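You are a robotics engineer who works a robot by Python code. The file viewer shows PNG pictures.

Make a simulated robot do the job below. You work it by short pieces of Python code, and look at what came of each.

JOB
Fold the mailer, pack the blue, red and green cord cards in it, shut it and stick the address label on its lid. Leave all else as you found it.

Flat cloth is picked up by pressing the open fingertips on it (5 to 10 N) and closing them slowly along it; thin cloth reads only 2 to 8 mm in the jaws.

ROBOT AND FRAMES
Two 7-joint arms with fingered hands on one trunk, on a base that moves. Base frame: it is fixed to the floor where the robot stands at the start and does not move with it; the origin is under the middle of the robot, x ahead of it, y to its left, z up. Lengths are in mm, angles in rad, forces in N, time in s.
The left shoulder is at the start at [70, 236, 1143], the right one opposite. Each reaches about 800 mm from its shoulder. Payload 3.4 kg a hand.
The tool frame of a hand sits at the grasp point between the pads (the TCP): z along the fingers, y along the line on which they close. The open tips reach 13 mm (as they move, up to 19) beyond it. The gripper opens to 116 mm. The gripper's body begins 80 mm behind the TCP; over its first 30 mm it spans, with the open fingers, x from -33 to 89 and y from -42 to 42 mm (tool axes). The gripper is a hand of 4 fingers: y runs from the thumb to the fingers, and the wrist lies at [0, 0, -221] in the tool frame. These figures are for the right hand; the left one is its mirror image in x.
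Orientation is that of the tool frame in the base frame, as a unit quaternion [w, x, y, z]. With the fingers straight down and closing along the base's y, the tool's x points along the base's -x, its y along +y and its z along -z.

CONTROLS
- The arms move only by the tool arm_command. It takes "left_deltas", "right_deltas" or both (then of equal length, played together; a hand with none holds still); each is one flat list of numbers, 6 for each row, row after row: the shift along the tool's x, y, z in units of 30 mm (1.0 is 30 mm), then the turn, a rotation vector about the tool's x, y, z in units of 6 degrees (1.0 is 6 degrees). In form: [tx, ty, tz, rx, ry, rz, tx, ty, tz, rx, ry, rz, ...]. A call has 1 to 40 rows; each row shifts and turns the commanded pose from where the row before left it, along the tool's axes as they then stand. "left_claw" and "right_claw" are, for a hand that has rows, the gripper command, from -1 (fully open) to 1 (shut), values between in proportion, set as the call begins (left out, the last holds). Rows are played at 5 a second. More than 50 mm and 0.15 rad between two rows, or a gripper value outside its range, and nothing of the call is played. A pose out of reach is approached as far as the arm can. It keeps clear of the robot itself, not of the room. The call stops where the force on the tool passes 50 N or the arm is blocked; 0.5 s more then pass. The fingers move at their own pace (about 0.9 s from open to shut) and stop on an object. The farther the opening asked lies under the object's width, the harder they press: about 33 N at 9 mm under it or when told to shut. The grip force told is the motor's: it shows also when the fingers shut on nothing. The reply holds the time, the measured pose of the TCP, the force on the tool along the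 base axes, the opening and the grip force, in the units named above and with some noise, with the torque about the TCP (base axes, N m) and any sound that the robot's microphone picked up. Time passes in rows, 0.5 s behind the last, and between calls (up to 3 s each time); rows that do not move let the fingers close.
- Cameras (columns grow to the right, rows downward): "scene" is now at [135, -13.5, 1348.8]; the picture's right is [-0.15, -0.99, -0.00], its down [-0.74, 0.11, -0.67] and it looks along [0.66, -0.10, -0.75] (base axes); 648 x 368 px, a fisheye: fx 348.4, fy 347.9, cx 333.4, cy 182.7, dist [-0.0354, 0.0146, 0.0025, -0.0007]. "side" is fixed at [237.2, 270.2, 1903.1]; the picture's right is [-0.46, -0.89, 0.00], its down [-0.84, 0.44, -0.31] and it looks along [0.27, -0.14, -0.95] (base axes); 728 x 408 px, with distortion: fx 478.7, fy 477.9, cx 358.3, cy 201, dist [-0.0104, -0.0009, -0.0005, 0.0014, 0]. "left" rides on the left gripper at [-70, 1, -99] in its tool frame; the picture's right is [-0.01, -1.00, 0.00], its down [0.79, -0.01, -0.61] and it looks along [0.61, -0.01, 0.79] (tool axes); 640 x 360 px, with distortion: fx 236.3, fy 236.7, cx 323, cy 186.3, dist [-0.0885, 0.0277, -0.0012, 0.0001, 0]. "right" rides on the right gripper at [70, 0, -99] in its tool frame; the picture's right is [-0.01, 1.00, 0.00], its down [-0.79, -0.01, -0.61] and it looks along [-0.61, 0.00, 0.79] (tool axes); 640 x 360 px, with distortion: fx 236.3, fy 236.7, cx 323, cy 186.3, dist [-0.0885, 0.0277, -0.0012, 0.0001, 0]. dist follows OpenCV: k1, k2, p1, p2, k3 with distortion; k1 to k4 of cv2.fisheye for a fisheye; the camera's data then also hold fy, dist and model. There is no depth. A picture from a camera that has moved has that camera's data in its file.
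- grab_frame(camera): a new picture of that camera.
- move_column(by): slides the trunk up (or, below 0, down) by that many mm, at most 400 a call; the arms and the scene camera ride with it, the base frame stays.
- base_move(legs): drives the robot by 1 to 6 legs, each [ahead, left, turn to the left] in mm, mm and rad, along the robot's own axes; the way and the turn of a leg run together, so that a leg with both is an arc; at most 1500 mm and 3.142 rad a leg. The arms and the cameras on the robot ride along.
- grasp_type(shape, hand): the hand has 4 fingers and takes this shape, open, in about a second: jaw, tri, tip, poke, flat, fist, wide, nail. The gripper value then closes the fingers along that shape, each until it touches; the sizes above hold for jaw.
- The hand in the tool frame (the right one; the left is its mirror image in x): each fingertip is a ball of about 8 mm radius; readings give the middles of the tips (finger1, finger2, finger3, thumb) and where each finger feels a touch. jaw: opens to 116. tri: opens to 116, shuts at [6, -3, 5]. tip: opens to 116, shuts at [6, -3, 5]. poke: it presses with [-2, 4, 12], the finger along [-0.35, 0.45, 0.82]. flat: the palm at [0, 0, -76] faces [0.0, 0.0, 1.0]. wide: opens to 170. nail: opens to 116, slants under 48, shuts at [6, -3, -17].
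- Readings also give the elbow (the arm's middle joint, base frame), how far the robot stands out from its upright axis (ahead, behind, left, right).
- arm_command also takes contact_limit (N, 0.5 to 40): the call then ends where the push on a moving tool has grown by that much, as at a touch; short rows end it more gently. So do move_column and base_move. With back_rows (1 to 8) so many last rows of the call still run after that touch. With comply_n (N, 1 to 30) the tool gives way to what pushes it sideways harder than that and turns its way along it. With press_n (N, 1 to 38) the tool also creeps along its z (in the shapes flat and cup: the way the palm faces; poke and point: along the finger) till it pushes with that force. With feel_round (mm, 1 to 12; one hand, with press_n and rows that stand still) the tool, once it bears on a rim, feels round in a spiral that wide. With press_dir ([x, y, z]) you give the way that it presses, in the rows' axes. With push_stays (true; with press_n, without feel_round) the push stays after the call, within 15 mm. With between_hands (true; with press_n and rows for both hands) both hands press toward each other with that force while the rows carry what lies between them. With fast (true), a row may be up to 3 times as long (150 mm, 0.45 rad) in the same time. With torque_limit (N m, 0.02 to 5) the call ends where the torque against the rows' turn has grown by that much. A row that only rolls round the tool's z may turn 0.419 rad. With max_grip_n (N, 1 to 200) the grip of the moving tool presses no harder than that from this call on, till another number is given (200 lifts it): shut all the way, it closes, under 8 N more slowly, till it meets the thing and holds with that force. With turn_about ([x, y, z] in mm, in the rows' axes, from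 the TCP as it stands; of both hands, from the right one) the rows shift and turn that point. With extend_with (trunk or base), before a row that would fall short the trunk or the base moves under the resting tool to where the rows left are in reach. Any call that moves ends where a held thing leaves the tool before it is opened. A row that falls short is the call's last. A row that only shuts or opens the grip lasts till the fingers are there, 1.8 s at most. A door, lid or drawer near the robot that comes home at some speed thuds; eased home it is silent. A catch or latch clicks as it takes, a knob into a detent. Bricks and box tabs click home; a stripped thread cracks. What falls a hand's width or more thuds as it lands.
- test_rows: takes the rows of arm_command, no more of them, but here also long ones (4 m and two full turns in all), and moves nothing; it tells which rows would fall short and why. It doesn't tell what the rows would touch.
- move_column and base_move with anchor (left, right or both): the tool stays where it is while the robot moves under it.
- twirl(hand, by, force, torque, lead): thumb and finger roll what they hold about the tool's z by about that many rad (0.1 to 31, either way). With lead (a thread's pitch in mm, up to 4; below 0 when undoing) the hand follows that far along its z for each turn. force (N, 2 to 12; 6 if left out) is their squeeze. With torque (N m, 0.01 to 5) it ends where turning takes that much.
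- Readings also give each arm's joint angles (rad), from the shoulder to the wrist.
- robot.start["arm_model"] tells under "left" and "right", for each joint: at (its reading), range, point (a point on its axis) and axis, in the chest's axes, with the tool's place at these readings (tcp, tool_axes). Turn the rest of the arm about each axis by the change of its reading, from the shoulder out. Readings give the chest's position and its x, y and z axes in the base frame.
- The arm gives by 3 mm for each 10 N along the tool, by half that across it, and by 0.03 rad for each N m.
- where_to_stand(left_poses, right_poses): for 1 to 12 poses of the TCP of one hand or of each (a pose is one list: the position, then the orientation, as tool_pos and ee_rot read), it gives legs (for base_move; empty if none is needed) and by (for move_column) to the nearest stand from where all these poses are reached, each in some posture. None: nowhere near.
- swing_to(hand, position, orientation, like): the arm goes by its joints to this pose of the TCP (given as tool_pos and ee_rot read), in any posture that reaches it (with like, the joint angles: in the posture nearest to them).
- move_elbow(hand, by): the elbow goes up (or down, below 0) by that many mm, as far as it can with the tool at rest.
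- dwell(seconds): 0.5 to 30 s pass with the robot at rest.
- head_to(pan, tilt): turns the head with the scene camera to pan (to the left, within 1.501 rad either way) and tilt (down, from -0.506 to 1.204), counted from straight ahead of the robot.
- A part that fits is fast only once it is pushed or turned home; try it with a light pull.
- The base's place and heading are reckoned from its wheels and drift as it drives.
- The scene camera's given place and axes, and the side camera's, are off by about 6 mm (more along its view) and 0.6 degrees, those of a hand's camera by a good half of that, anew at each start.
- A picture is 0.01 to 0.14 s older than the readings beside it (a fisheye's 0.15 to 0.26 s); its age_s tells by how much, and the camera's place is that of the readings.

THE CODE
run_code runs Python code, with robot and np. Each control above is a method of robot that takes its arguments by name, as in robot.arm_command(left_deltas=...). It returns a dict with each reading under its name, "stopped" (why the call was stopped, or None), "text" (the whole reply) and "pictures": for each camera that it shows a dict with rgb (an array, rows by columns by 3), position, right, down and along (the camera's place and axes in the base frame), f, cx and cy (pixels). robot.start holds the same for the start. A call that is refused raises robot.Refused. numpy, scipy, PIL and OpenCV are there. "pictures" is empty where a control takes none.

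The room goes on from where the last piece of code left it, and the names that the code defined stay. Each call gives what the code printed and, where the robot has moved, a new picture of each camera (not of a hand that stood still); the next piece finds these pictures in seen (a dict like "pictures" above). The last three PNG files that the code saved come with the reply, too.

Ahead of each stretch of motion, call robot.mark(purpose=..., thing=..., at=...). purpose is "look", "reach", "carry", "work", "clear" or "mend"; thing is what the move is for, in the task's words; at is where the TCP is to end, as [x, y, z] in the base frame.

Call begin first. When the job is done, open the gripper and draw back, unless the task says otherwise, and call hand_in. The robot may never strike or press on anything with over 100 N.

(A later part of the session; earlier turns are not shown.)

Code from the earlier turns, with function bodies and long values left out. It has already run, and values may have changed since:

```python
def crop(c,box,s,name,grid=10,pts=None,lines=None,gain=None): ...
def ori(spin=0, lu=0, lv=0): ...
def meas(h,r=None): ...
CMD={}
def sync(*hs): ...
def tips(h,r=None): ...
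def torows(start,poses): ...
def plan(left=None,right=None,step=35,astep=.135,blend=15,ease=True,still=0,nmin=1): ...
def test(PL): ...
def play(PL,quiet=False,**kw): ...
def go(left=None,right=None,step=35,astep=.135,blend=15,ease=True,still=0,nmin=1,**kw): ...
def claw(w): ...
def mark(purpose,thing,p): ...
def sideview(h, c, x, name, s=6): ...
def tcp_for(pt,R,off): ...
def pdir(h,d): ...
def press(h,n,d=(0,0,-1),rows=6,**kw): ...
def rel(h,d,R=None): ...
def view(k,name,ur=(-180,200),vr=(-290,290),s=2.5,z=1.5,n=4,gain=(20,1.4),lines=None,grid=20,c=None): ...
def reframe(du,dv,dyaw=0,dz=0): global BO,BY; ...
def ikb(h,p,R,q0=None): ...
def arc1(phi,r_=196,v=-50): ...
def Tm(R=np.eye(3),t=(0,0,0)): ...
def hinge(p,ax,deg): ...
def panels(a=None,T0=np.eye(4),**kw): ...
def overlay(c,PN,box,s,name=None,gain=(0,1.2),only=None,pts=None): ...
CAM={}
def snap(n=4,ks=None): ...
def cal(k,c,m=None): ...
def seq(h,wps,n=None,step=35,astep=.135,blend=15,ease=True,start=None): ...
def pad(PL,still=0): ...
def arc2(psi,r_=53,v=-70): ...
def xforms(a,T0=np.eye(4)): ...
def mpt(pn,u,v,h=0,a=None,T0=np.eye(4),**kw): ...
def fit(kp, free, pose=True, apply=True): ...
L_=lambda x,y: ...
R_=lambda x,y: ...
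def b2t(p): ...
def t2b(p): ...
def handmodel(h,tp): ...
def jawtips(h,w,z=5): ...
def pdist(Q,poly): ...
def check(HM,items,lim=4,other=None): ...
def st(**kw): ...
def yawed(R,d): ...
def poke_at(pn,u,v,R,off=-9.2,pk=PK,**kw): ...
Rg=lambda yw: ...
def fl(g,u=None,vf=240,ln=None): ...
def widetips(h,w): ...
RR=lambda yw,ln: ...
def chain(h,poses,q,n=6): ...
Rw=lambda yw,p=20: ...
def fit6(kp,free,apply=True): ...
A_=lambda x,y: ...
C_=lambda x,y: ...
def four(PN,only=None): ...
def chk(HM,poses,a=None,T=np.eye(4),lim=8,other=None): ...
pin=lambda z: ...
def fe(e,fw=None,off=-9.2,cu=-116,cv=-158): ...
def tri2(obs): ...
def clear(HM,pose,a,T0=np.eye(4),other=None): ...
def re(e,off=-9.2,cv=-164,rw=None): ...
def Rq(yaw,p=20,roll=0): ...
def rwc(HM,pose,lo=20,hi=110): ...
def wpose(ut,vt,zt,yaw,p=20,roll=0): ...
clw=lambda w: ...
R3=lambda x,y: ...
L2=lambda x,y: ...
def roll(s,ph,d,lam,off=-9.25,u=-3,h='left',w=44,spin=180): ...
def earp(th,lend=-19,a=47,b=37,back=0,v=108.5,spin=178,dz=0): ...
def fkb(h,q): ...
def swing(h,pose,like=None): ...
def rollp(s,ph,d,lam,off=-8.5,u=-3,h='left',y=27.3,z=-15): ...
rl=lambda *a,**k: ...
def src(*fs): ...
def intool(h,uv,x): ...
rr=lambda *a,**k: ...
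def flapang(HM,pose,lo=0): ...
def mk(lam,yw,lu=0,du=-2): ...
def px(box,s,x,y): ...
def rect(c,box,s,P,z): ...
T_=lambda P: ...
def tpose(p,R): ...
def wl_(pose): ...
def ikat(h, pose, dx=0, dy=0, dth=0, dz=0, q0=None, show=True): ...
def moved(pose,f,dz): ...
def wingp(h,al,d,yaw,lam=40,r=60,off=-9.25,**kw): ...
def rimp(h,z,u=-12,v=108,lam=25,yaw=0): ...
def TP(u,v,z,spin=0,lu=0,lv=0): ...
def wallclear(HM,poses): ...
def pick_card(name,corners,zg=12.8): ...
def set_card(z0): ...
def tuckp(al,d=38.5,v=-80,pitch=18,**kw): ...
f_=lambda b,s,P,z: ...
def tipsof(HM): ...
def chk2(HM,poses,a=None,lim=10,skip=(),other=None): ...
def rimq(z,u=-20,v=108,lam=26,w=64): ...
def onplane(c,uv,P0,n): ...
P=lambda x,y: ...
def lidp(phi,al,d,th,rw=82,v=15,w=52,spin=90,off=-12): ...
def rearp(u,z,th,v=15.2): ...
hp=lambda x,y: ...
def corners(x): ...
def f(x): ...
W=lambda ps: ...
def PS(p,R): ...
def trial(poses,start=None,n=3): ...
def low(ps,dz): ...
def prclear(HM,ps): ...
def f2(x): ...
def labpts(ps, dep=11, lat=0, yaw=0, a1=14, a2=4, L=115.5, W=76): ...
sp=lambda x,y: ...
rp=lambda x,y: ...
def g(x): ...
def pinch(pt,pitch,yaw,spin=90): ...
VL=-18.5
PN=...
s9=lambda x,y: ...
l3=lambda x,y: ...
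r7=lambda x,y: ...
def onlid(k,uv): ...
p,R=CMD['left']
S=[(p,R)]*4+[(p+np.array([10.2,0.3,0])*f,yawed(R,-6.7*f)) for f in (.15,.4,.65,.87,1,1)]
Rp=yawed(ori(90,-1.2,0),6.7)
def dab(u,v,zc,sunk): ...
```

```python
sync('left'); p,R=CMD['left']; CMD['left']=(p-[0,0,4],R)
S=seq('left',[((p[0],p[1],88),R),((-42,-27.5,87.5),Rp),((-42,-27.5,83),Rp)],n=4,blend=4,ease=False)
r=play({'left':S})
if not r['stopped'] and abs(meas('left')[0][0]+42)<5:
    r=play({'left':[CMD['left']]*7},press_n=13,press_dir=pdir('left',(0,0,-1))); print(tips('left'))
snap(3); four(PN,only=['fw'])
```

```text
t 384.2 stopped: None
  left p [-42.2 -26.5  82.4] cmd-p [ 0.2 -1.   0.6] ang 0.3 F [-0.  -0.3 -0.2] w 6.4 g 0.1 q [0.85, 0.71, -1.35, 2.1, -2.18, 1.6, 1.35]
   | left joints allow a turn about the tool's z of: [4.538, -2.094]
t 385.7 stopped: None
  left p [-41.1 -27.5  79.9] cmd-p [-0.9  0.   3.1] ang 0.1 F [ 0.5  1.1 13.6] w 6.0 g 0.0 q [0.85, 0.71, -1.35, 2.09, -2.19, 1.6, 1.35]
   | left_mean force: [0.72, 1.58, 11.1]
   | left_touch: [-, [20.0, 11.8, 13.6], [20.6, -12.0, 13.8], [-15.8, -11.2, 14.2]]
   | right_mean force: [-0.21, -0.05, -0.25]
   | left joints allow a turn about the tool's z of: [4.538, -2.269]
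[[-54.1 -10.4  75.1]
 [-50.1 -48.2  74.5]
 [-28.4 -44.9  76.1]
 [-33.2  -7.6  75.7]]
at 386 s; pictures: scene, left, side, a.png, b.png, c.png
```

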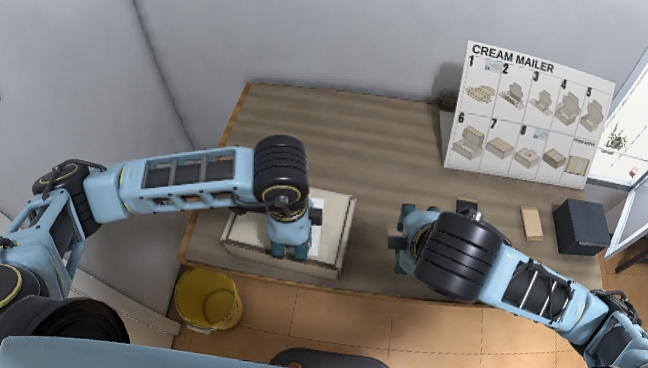

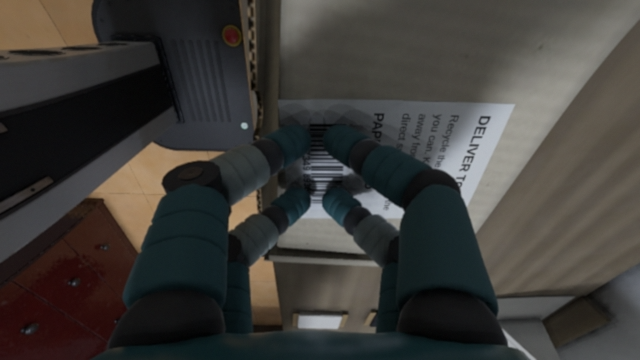

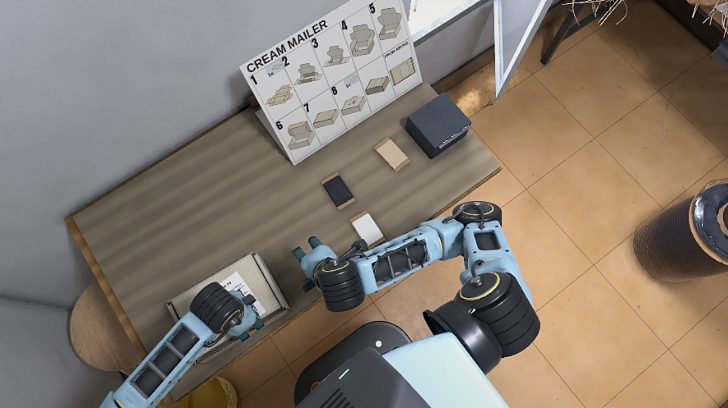

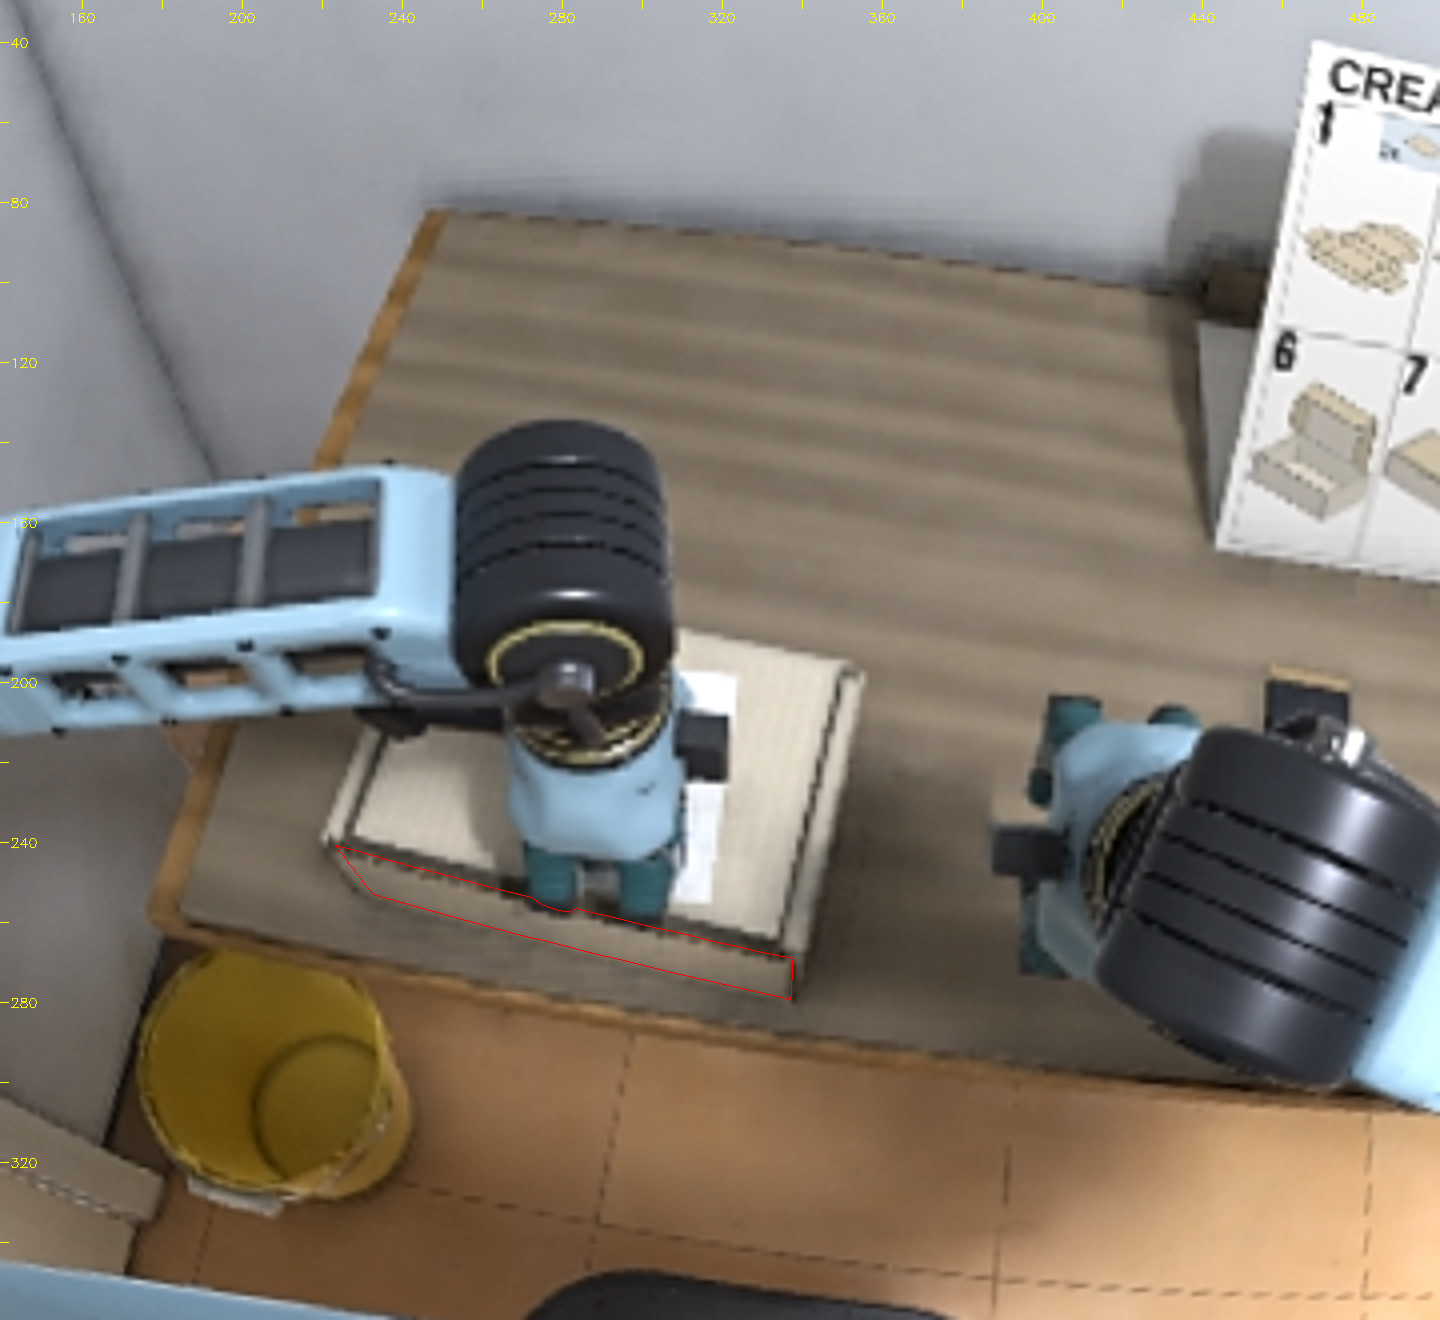

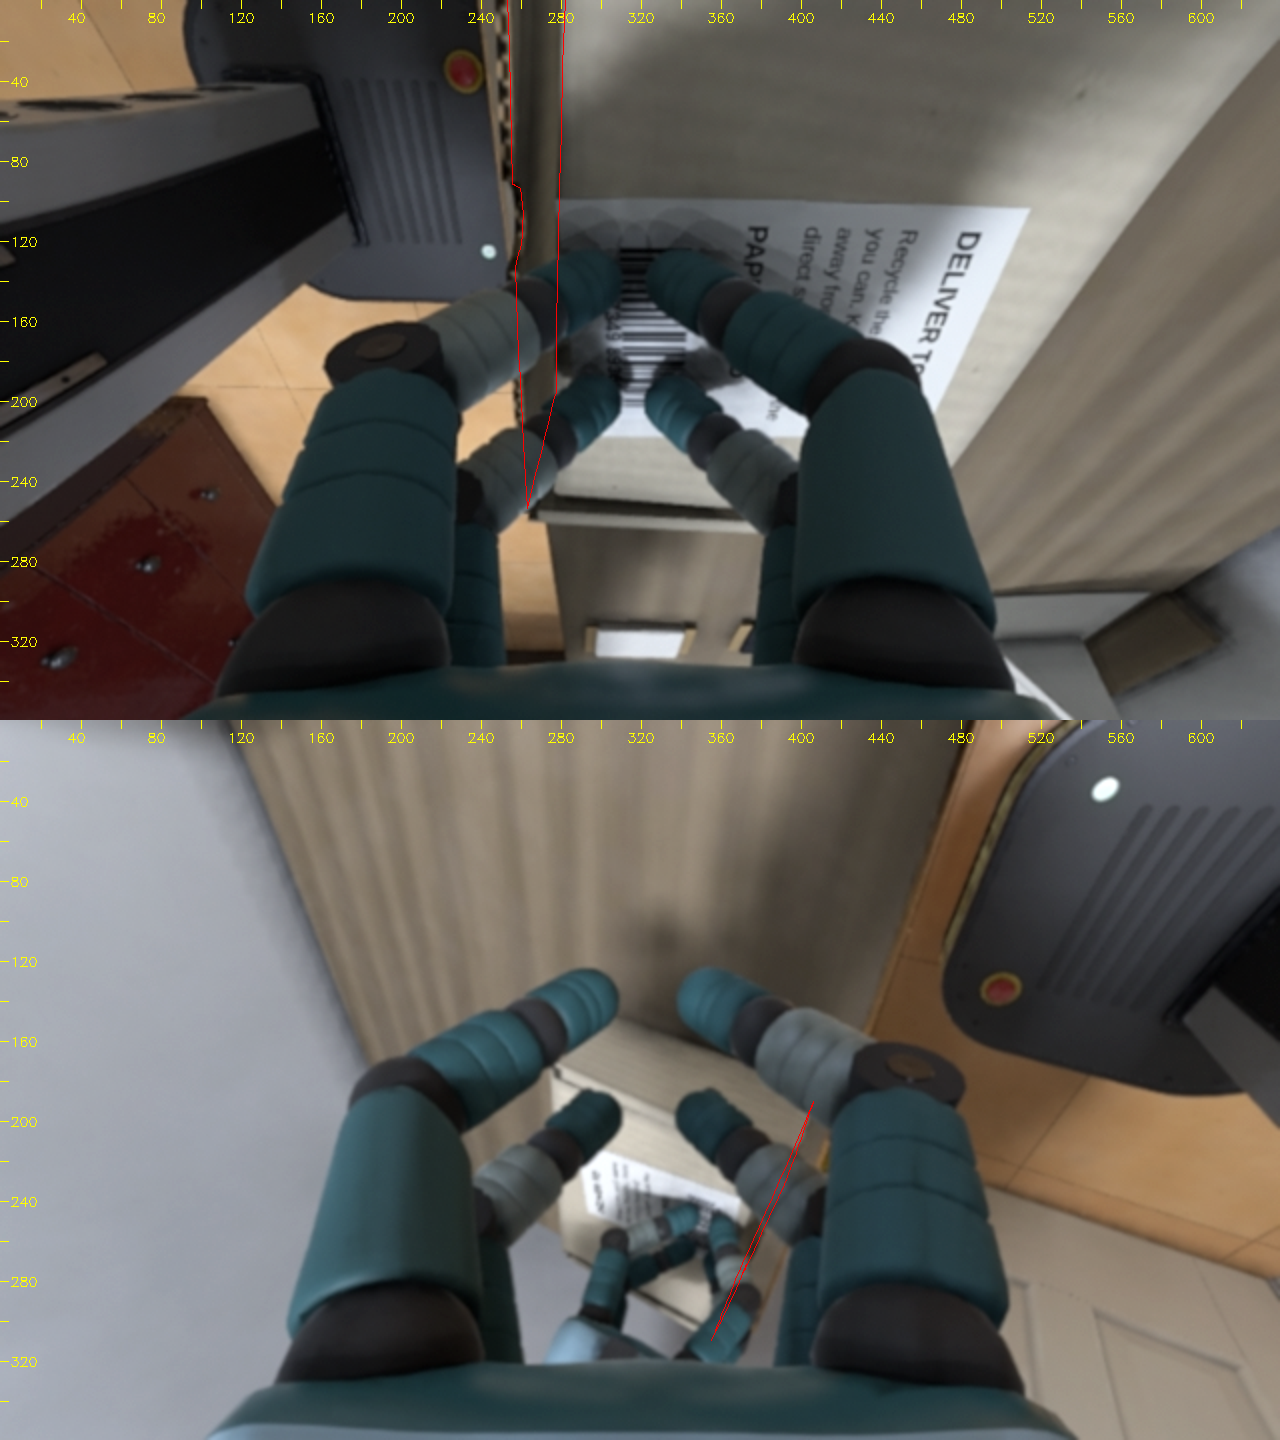

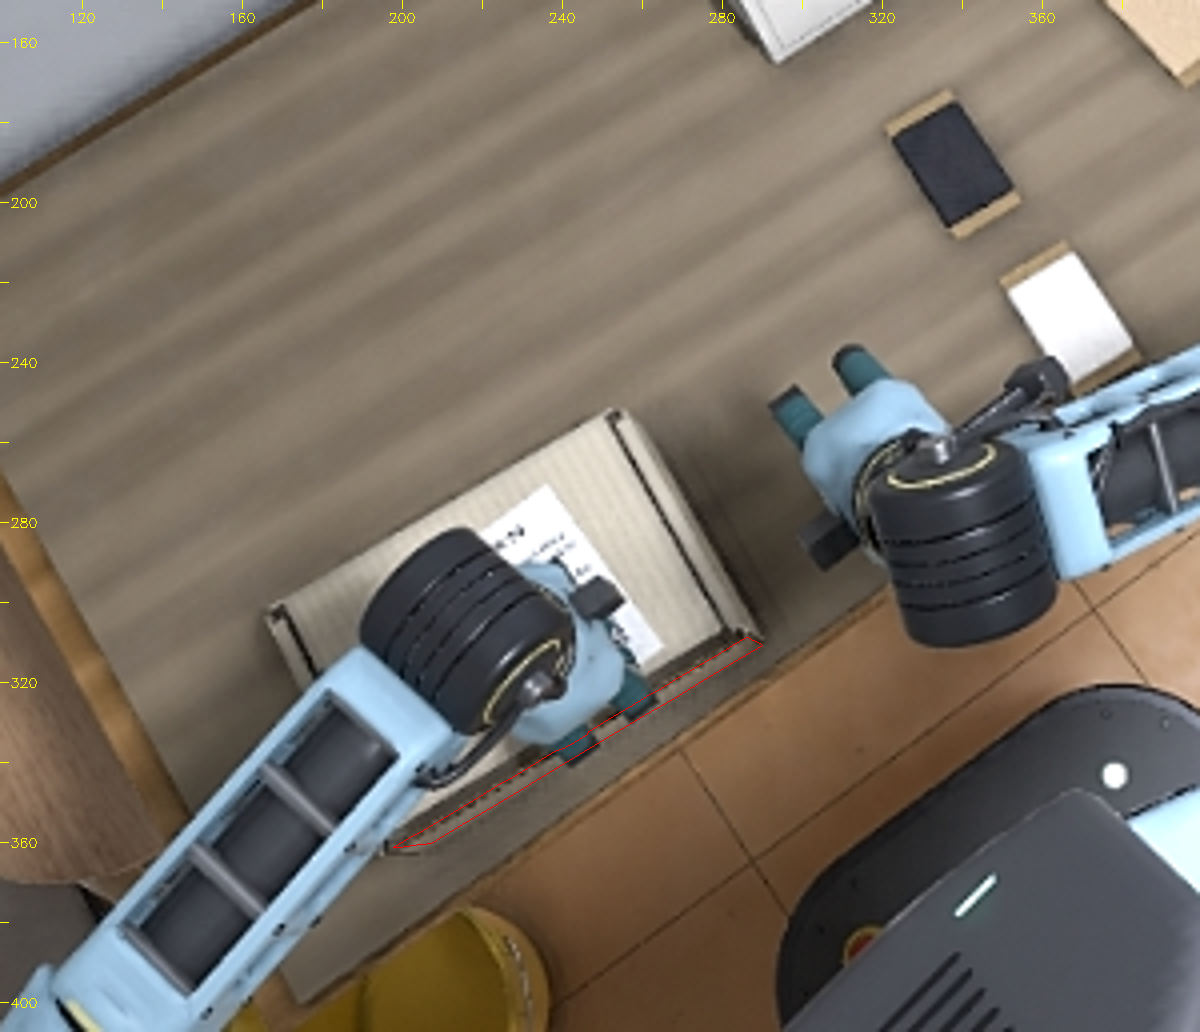

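```python
Rl=CMD['left'][1]
PL1={'left':seq('left',[rel('left',(0,0,40))],n=4)}
test(PL1)
save=dict(CMD)
full=PL1['left']+seq('left',[PS((-25,20,165),Rl),PS((-10,170,210),Rl)],start=PL1['left'][-1])
rr=seq('right',[PS((-15,-260,205),CMD['right'][1])],n=len(full)-4)
test({'left':full})
test({'right':rr})
print(len(full),len(rr))
```

```text
4 rows; every row is in reach
left fingertips at the last pose, as now bent (base frame): [[418.0, 469.0, 875.0], [425.0, 431.0, 874.0], [446.0, 435.0, 876.0], [440.0, 473.0, 875.0]]
12 rows; every row is in reach
left fingertips at the last pose, as now bent (base frame): [[437.0, 668.0, 965.0], [444.0, 631.0, 964.0], [465.0, 634.0, 966.0], [459.0, 672.0, 965.0]]
8 rows; right hand would fall short: row 4, 5, 6, 7 (row 4: joint 4 at its end (1 is at the shoulder); short by 9.0 mm and 0.0 rad; the last pose is in reach with the trunk moved by 50.0 mm; with extend_with the robot looks for a place from which the rows are in reach)
right fingertips at the last pose, as now bent (base frame): [[464.0, 201.0, 958.0], [458.0, 238.0, 957.0], [484.0, 243.0, 971.0], [491.0, 206.0, 971.0]]
12 8
at 386 s; pictures: scene, side
```

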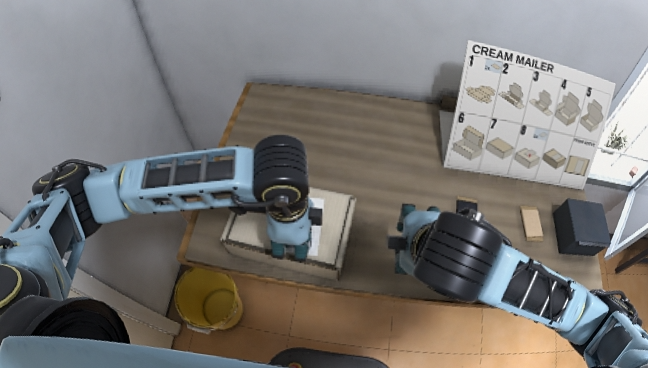

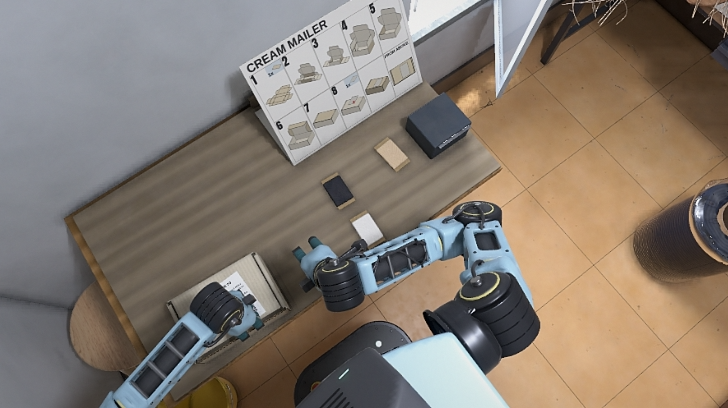

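```python
mark('clear','address label',(-10,170,210))
r=play(PL1)
if not r['stopped']:
    L=seq('left',[PS((-25,20,165),Rl),PS((-10,170,210),Rl)])
    PL={'left':L,'right':[CMD['right']]*len(L)}
    r=play(PL,left_claw=-1,right_claw=-1)
snap(4)
four(panels(),only=[])
```

```text
t 387.0 stopped: None
  left p [-42.2 -26.1 115. ] cmd-p [ 1.1 -1.5  4.9] ang 0.4 F [ 0.3 -0.5 -0.6] w 4.8 g 0.1 q [0.89, 0.72, -1.3, 2.15, -2.11, 1.67, 1.38]
   | left joints allow a turn about the tool's z of: [4.538, -1.92]
t 389.8 stopped: None
  left p [-11.3 169.  203.9] cmd-p [1.3 1.  6.1] ang 0.4 F [ 0.2 -0.2 -0.9] w 115.2 g 0.0 q [0.96, 1.31, -1.0, 2.15, -1.73, 1.62, 0.83]
  right p [ -29.  -214.9  163.2] cmd-p [ 1.6 -0.9  0.3] ang 0.3 F [1.1 0.4 0.1] w 115.8 g 0.1 q [0.48, 0.6, -1.11, 2.47, 0.26, -1.89, -1.9]
   | left joints allow a turn about the tool's z of: [3.84, -2.094]
   | right joints allow a turn about the tool's z of: [2.793, -2.618]
at 390 s; pictures: scene, right, left, side, a.png, b.png, c.png
```

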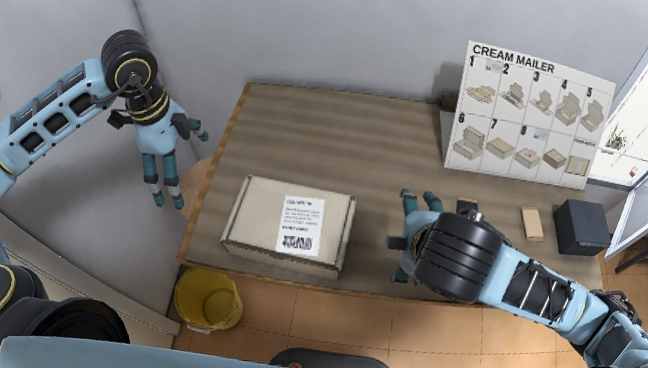

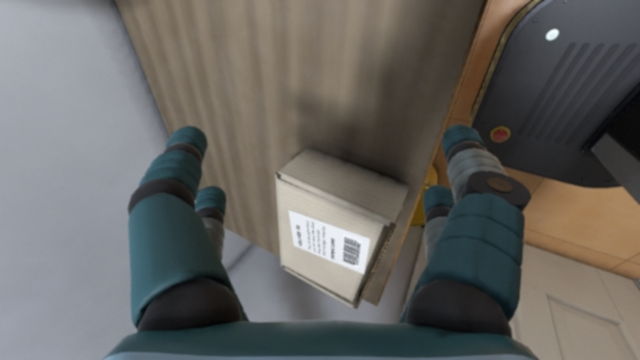

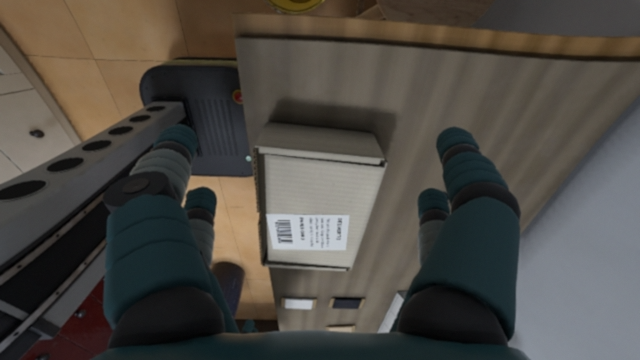

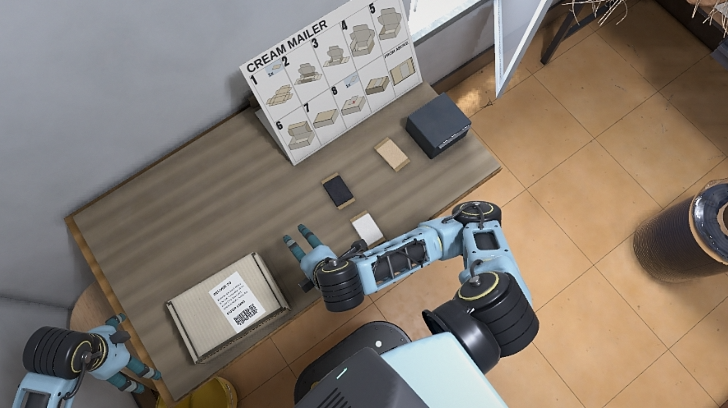

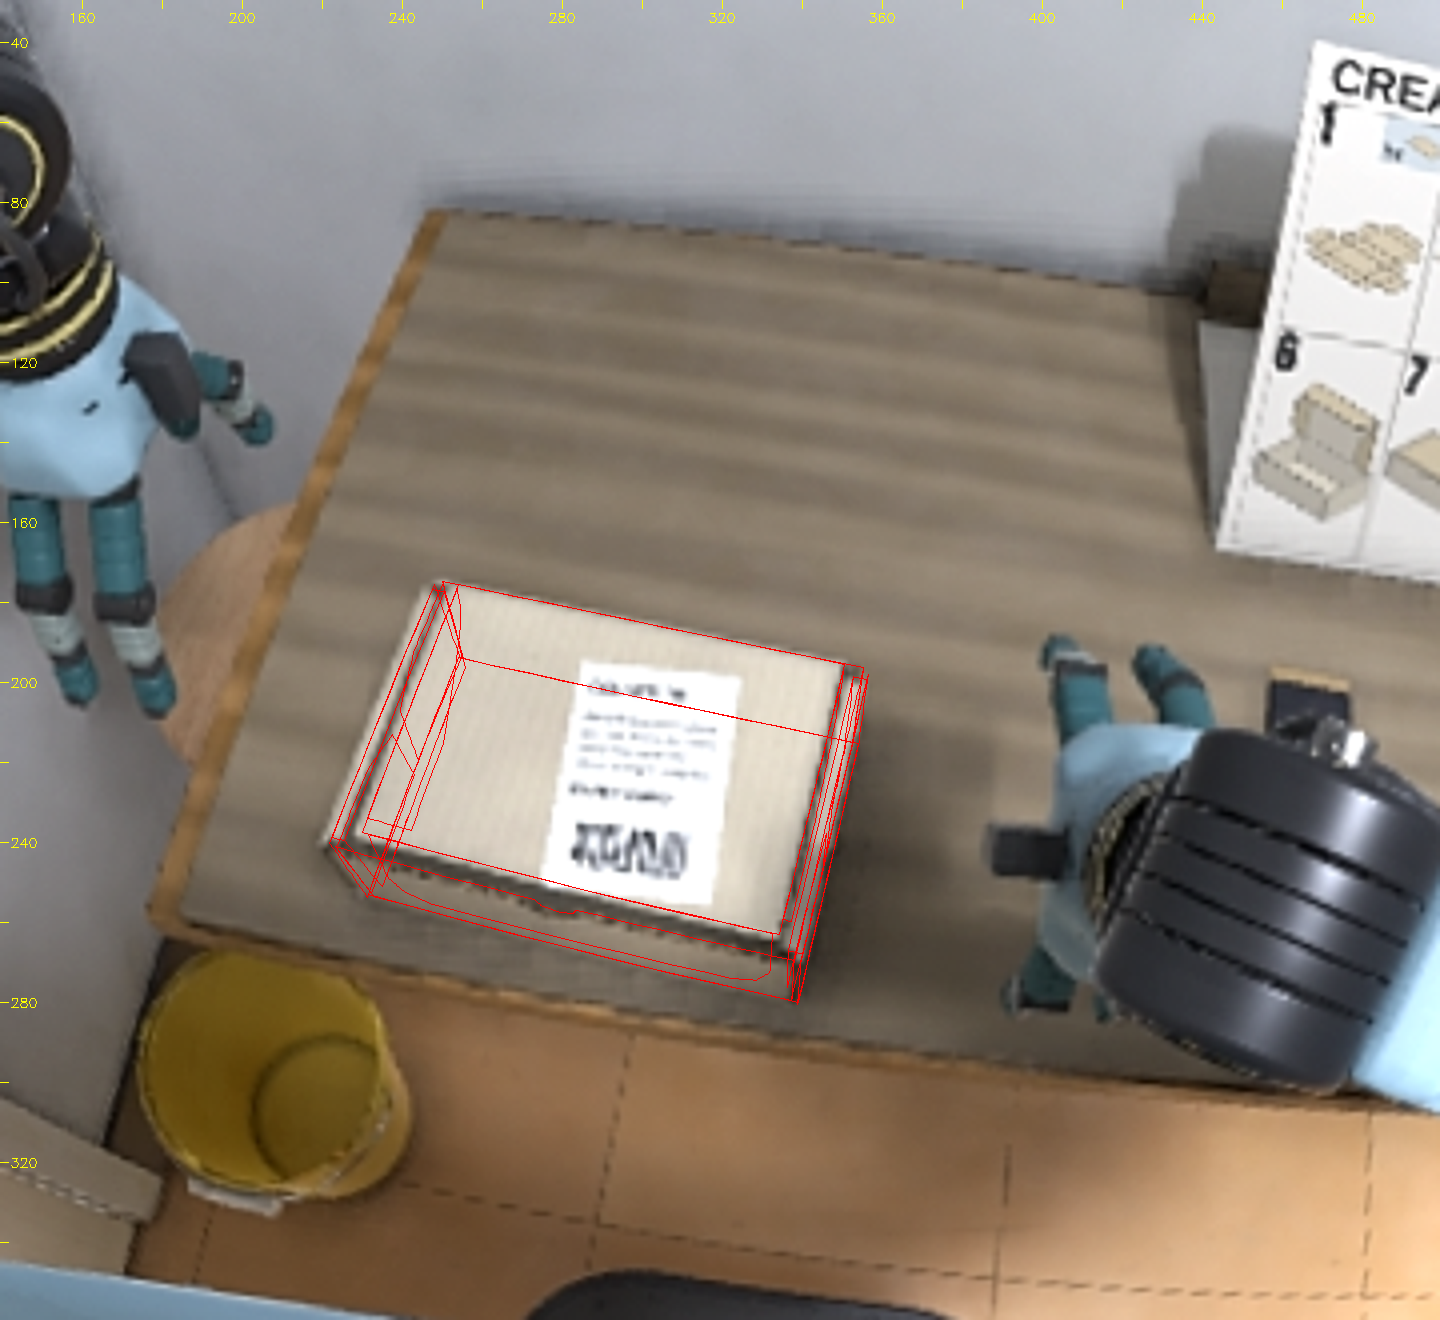

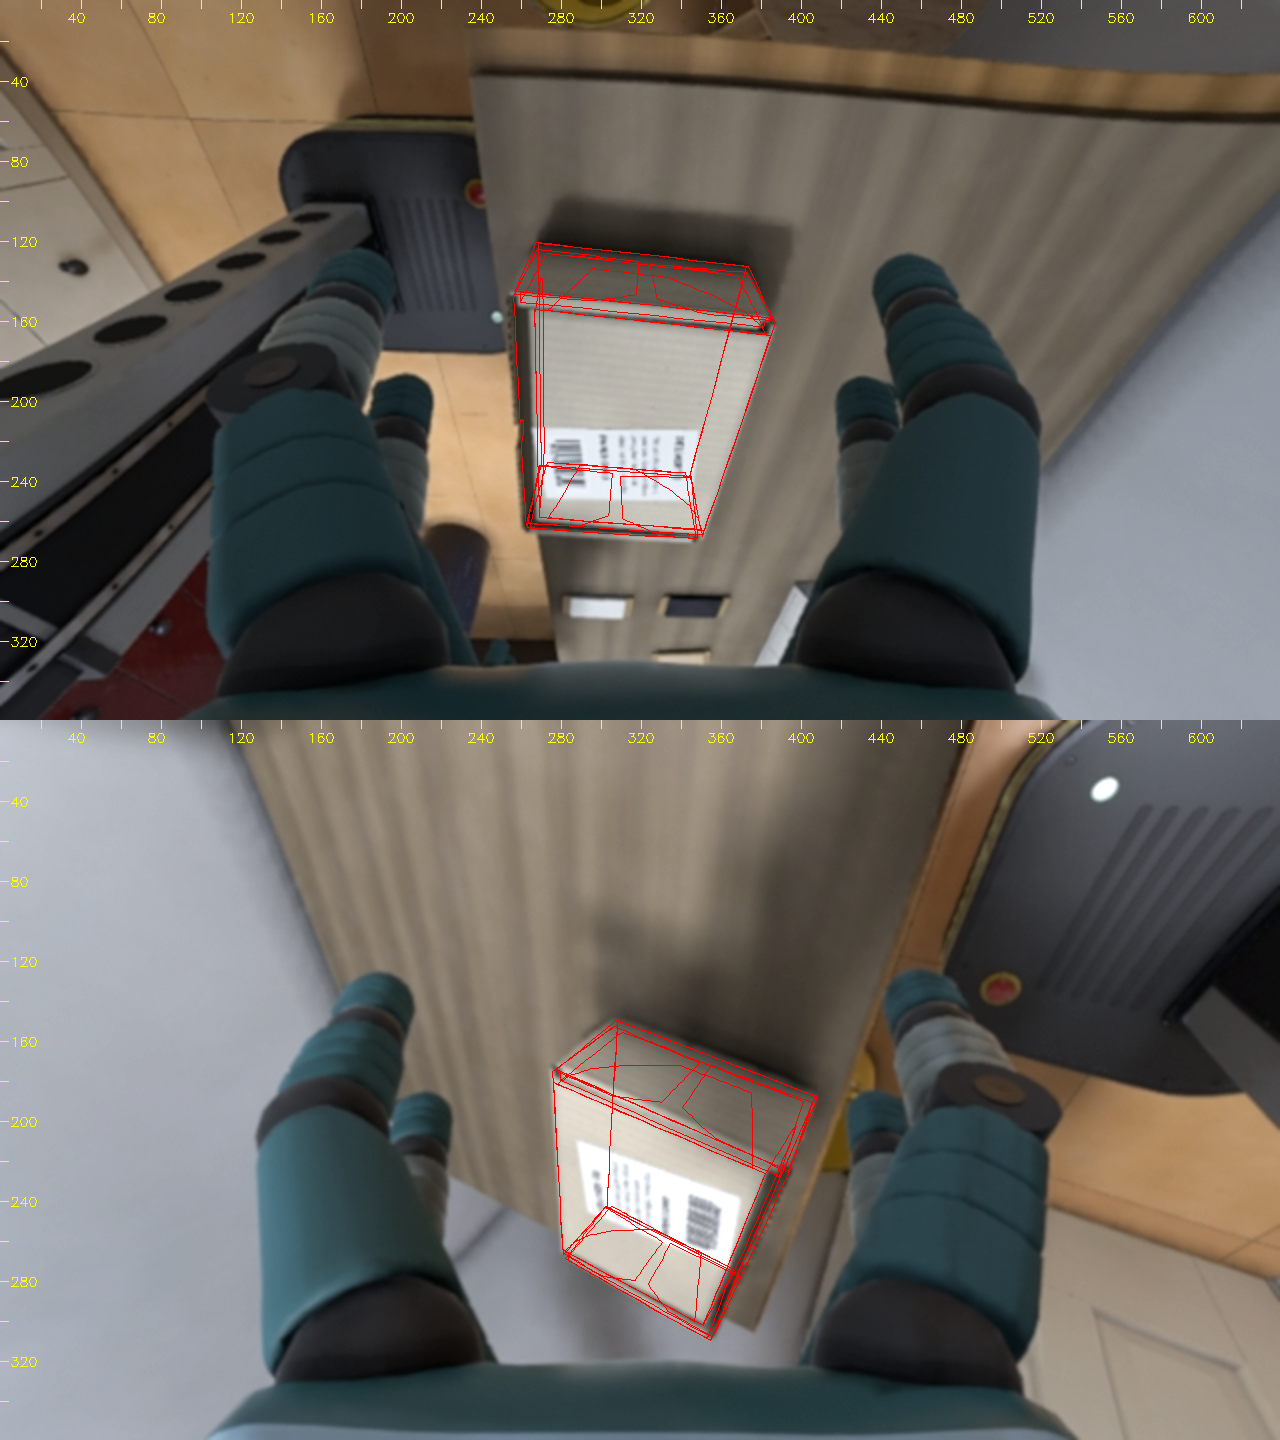

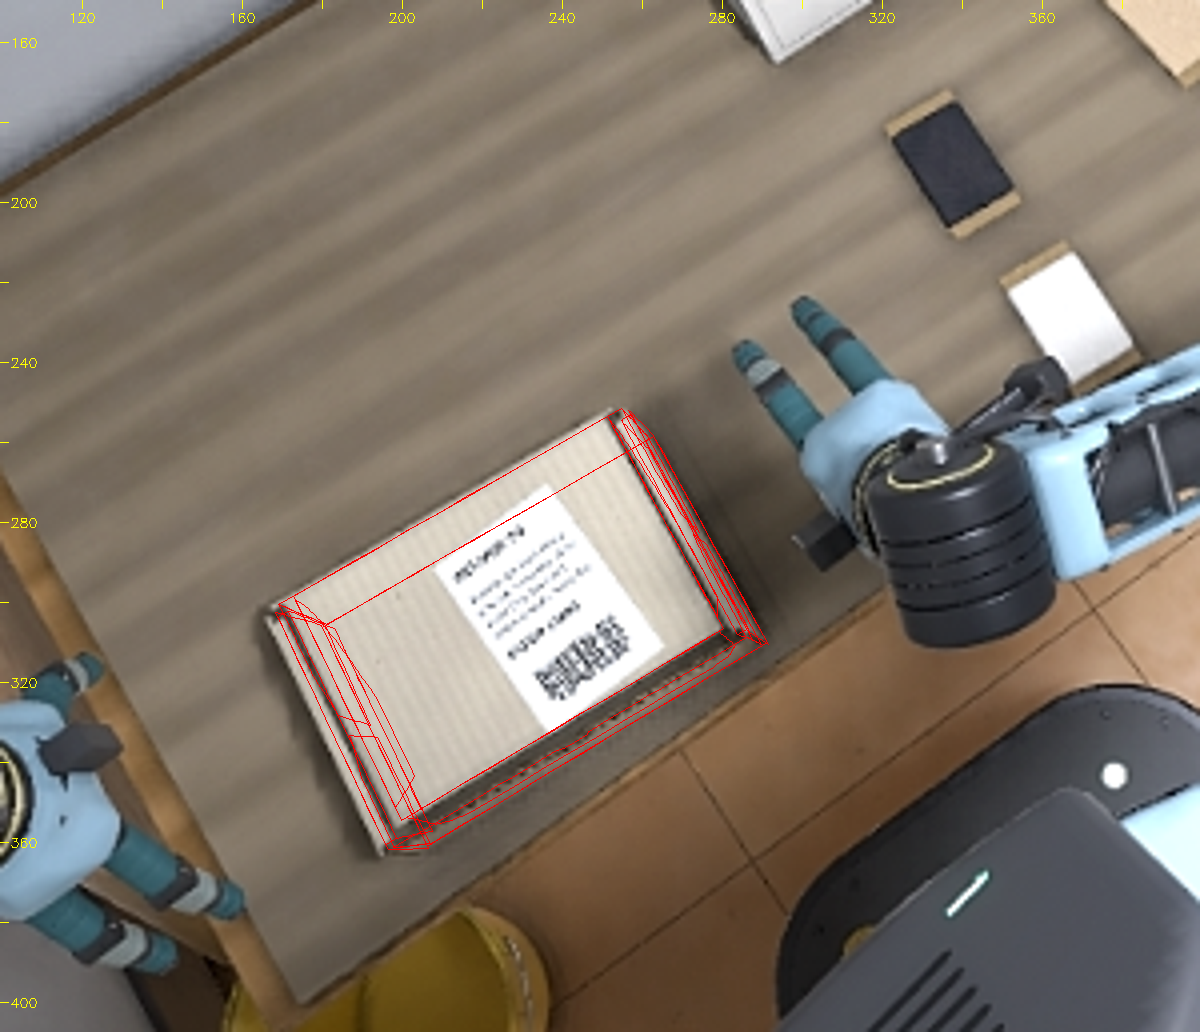

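```python
from PIL import Image
def big(k,box,s,name):
    im=Image.fromarray(np.clip(CAM[k]['rgb'],0,255).astype(np.uint8)).crop(box)
    im.resize((im.width*s,im.height*s),Image.LANCZOS).save(name)
big('left',(240,105,400,285),6,'a.png')
big('right',(260,135,420,320),6,'b.png')
big('scene',(205,160,375,295),7,'c.png')
```

```text
at 390 s; pictures: a.png, b.png, c.png
```

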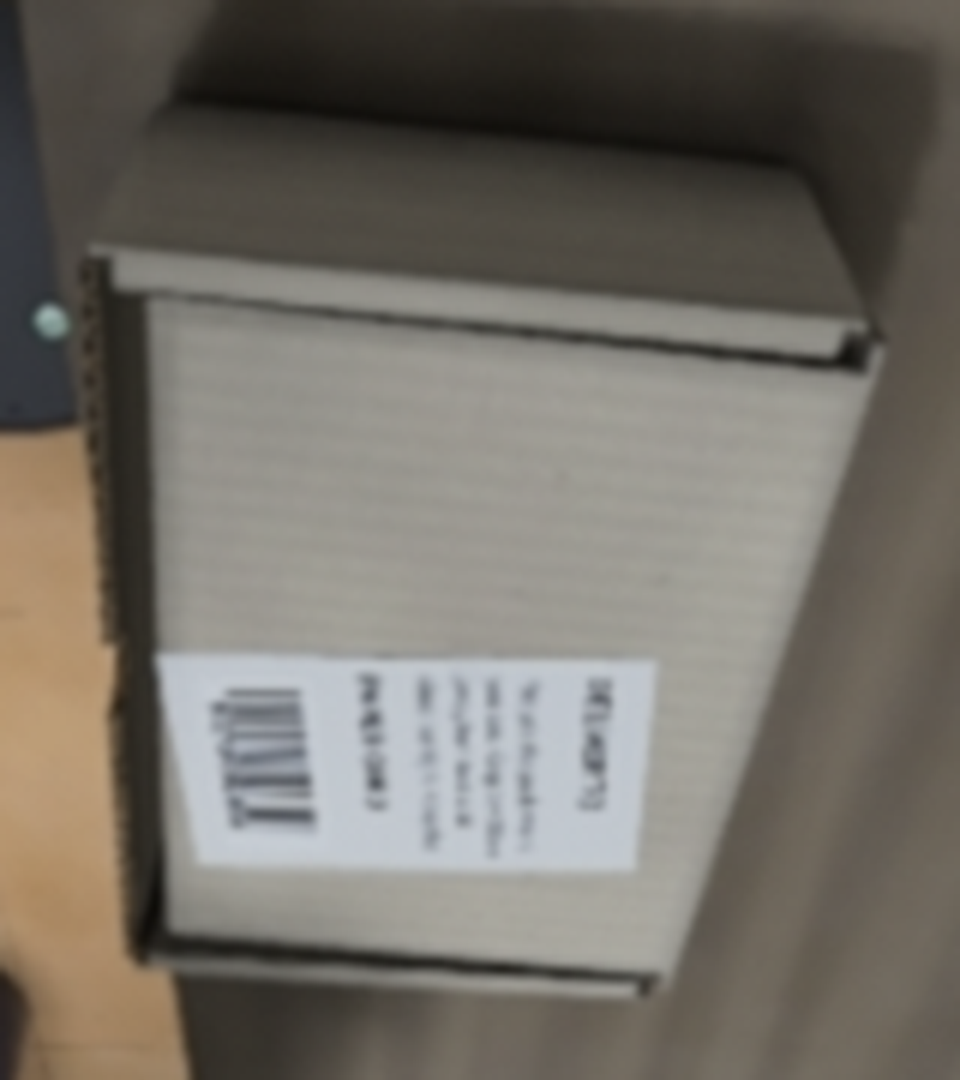

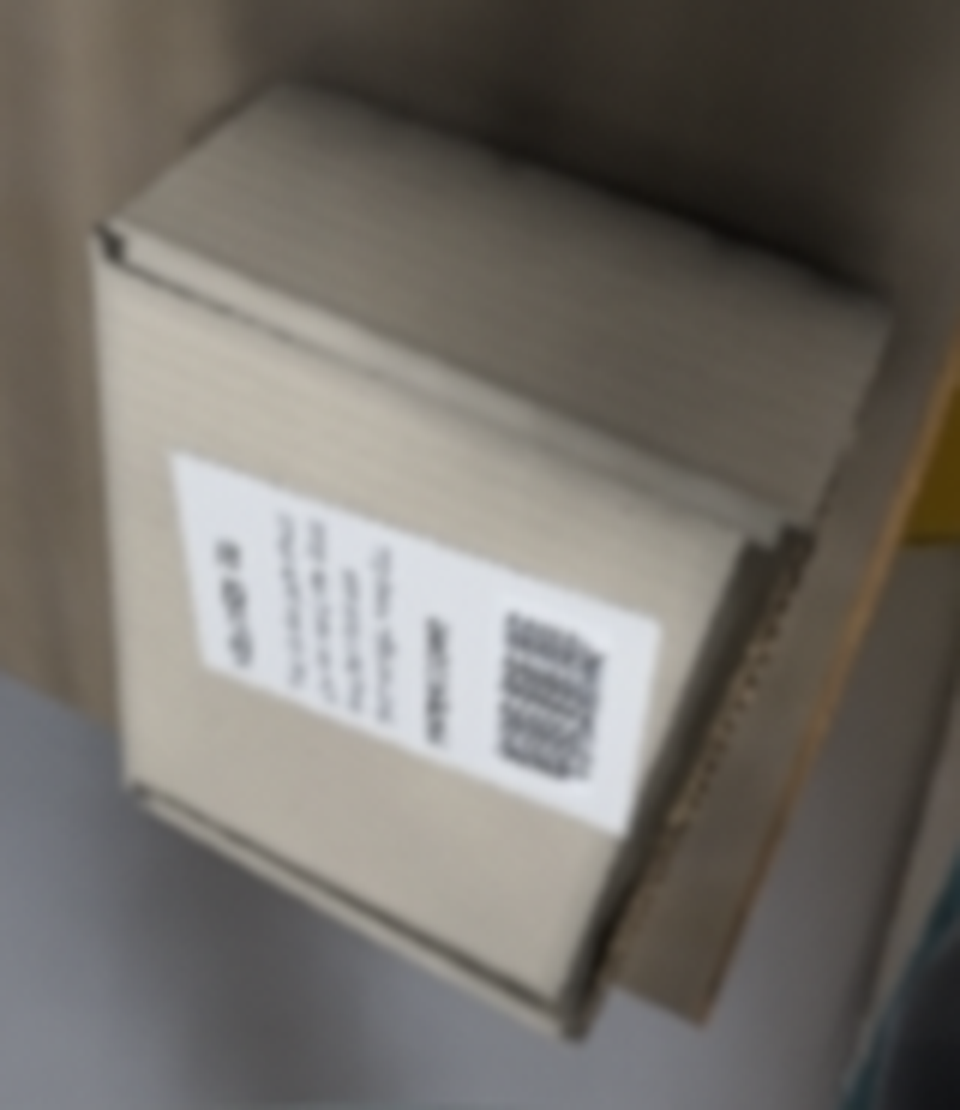

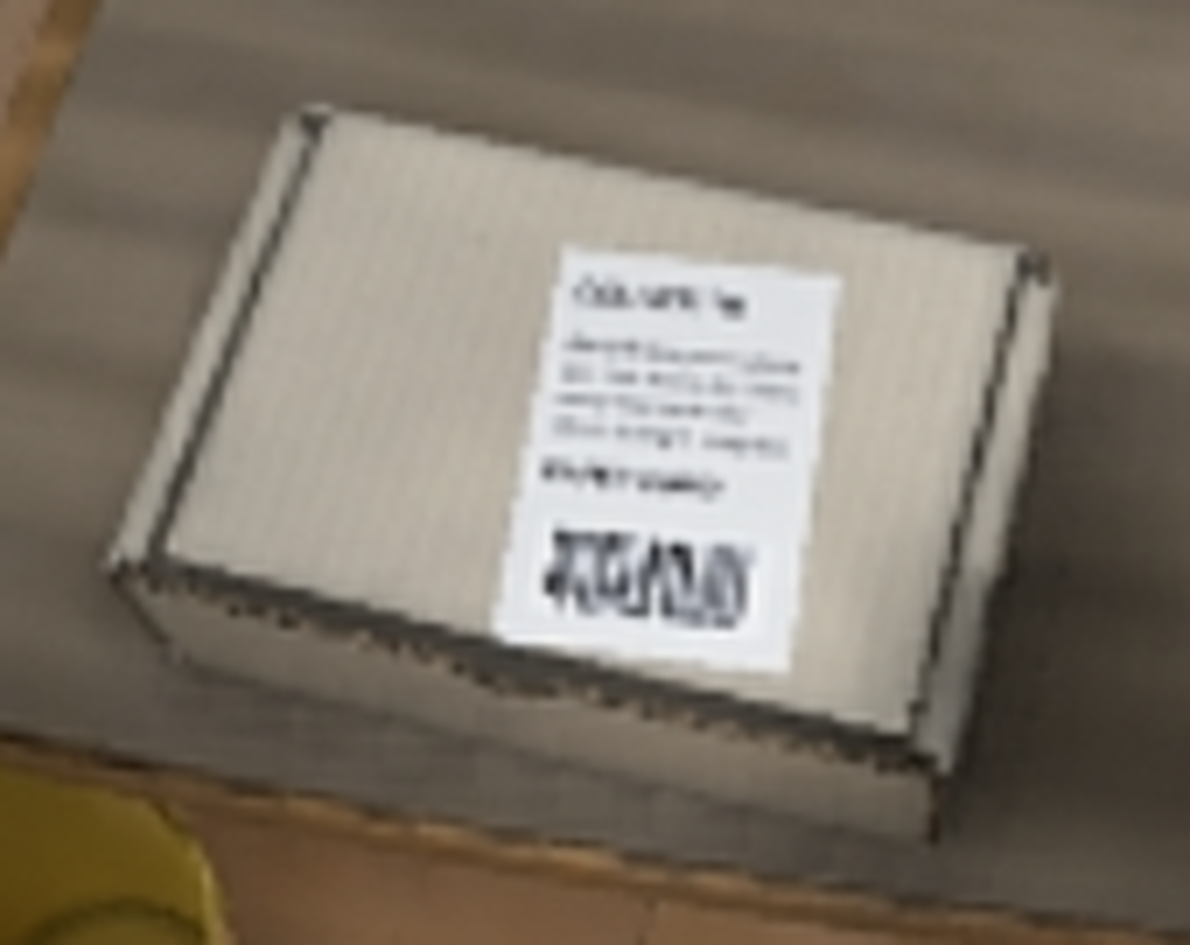

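Request:
hand_in()

```text
Handed in.
```

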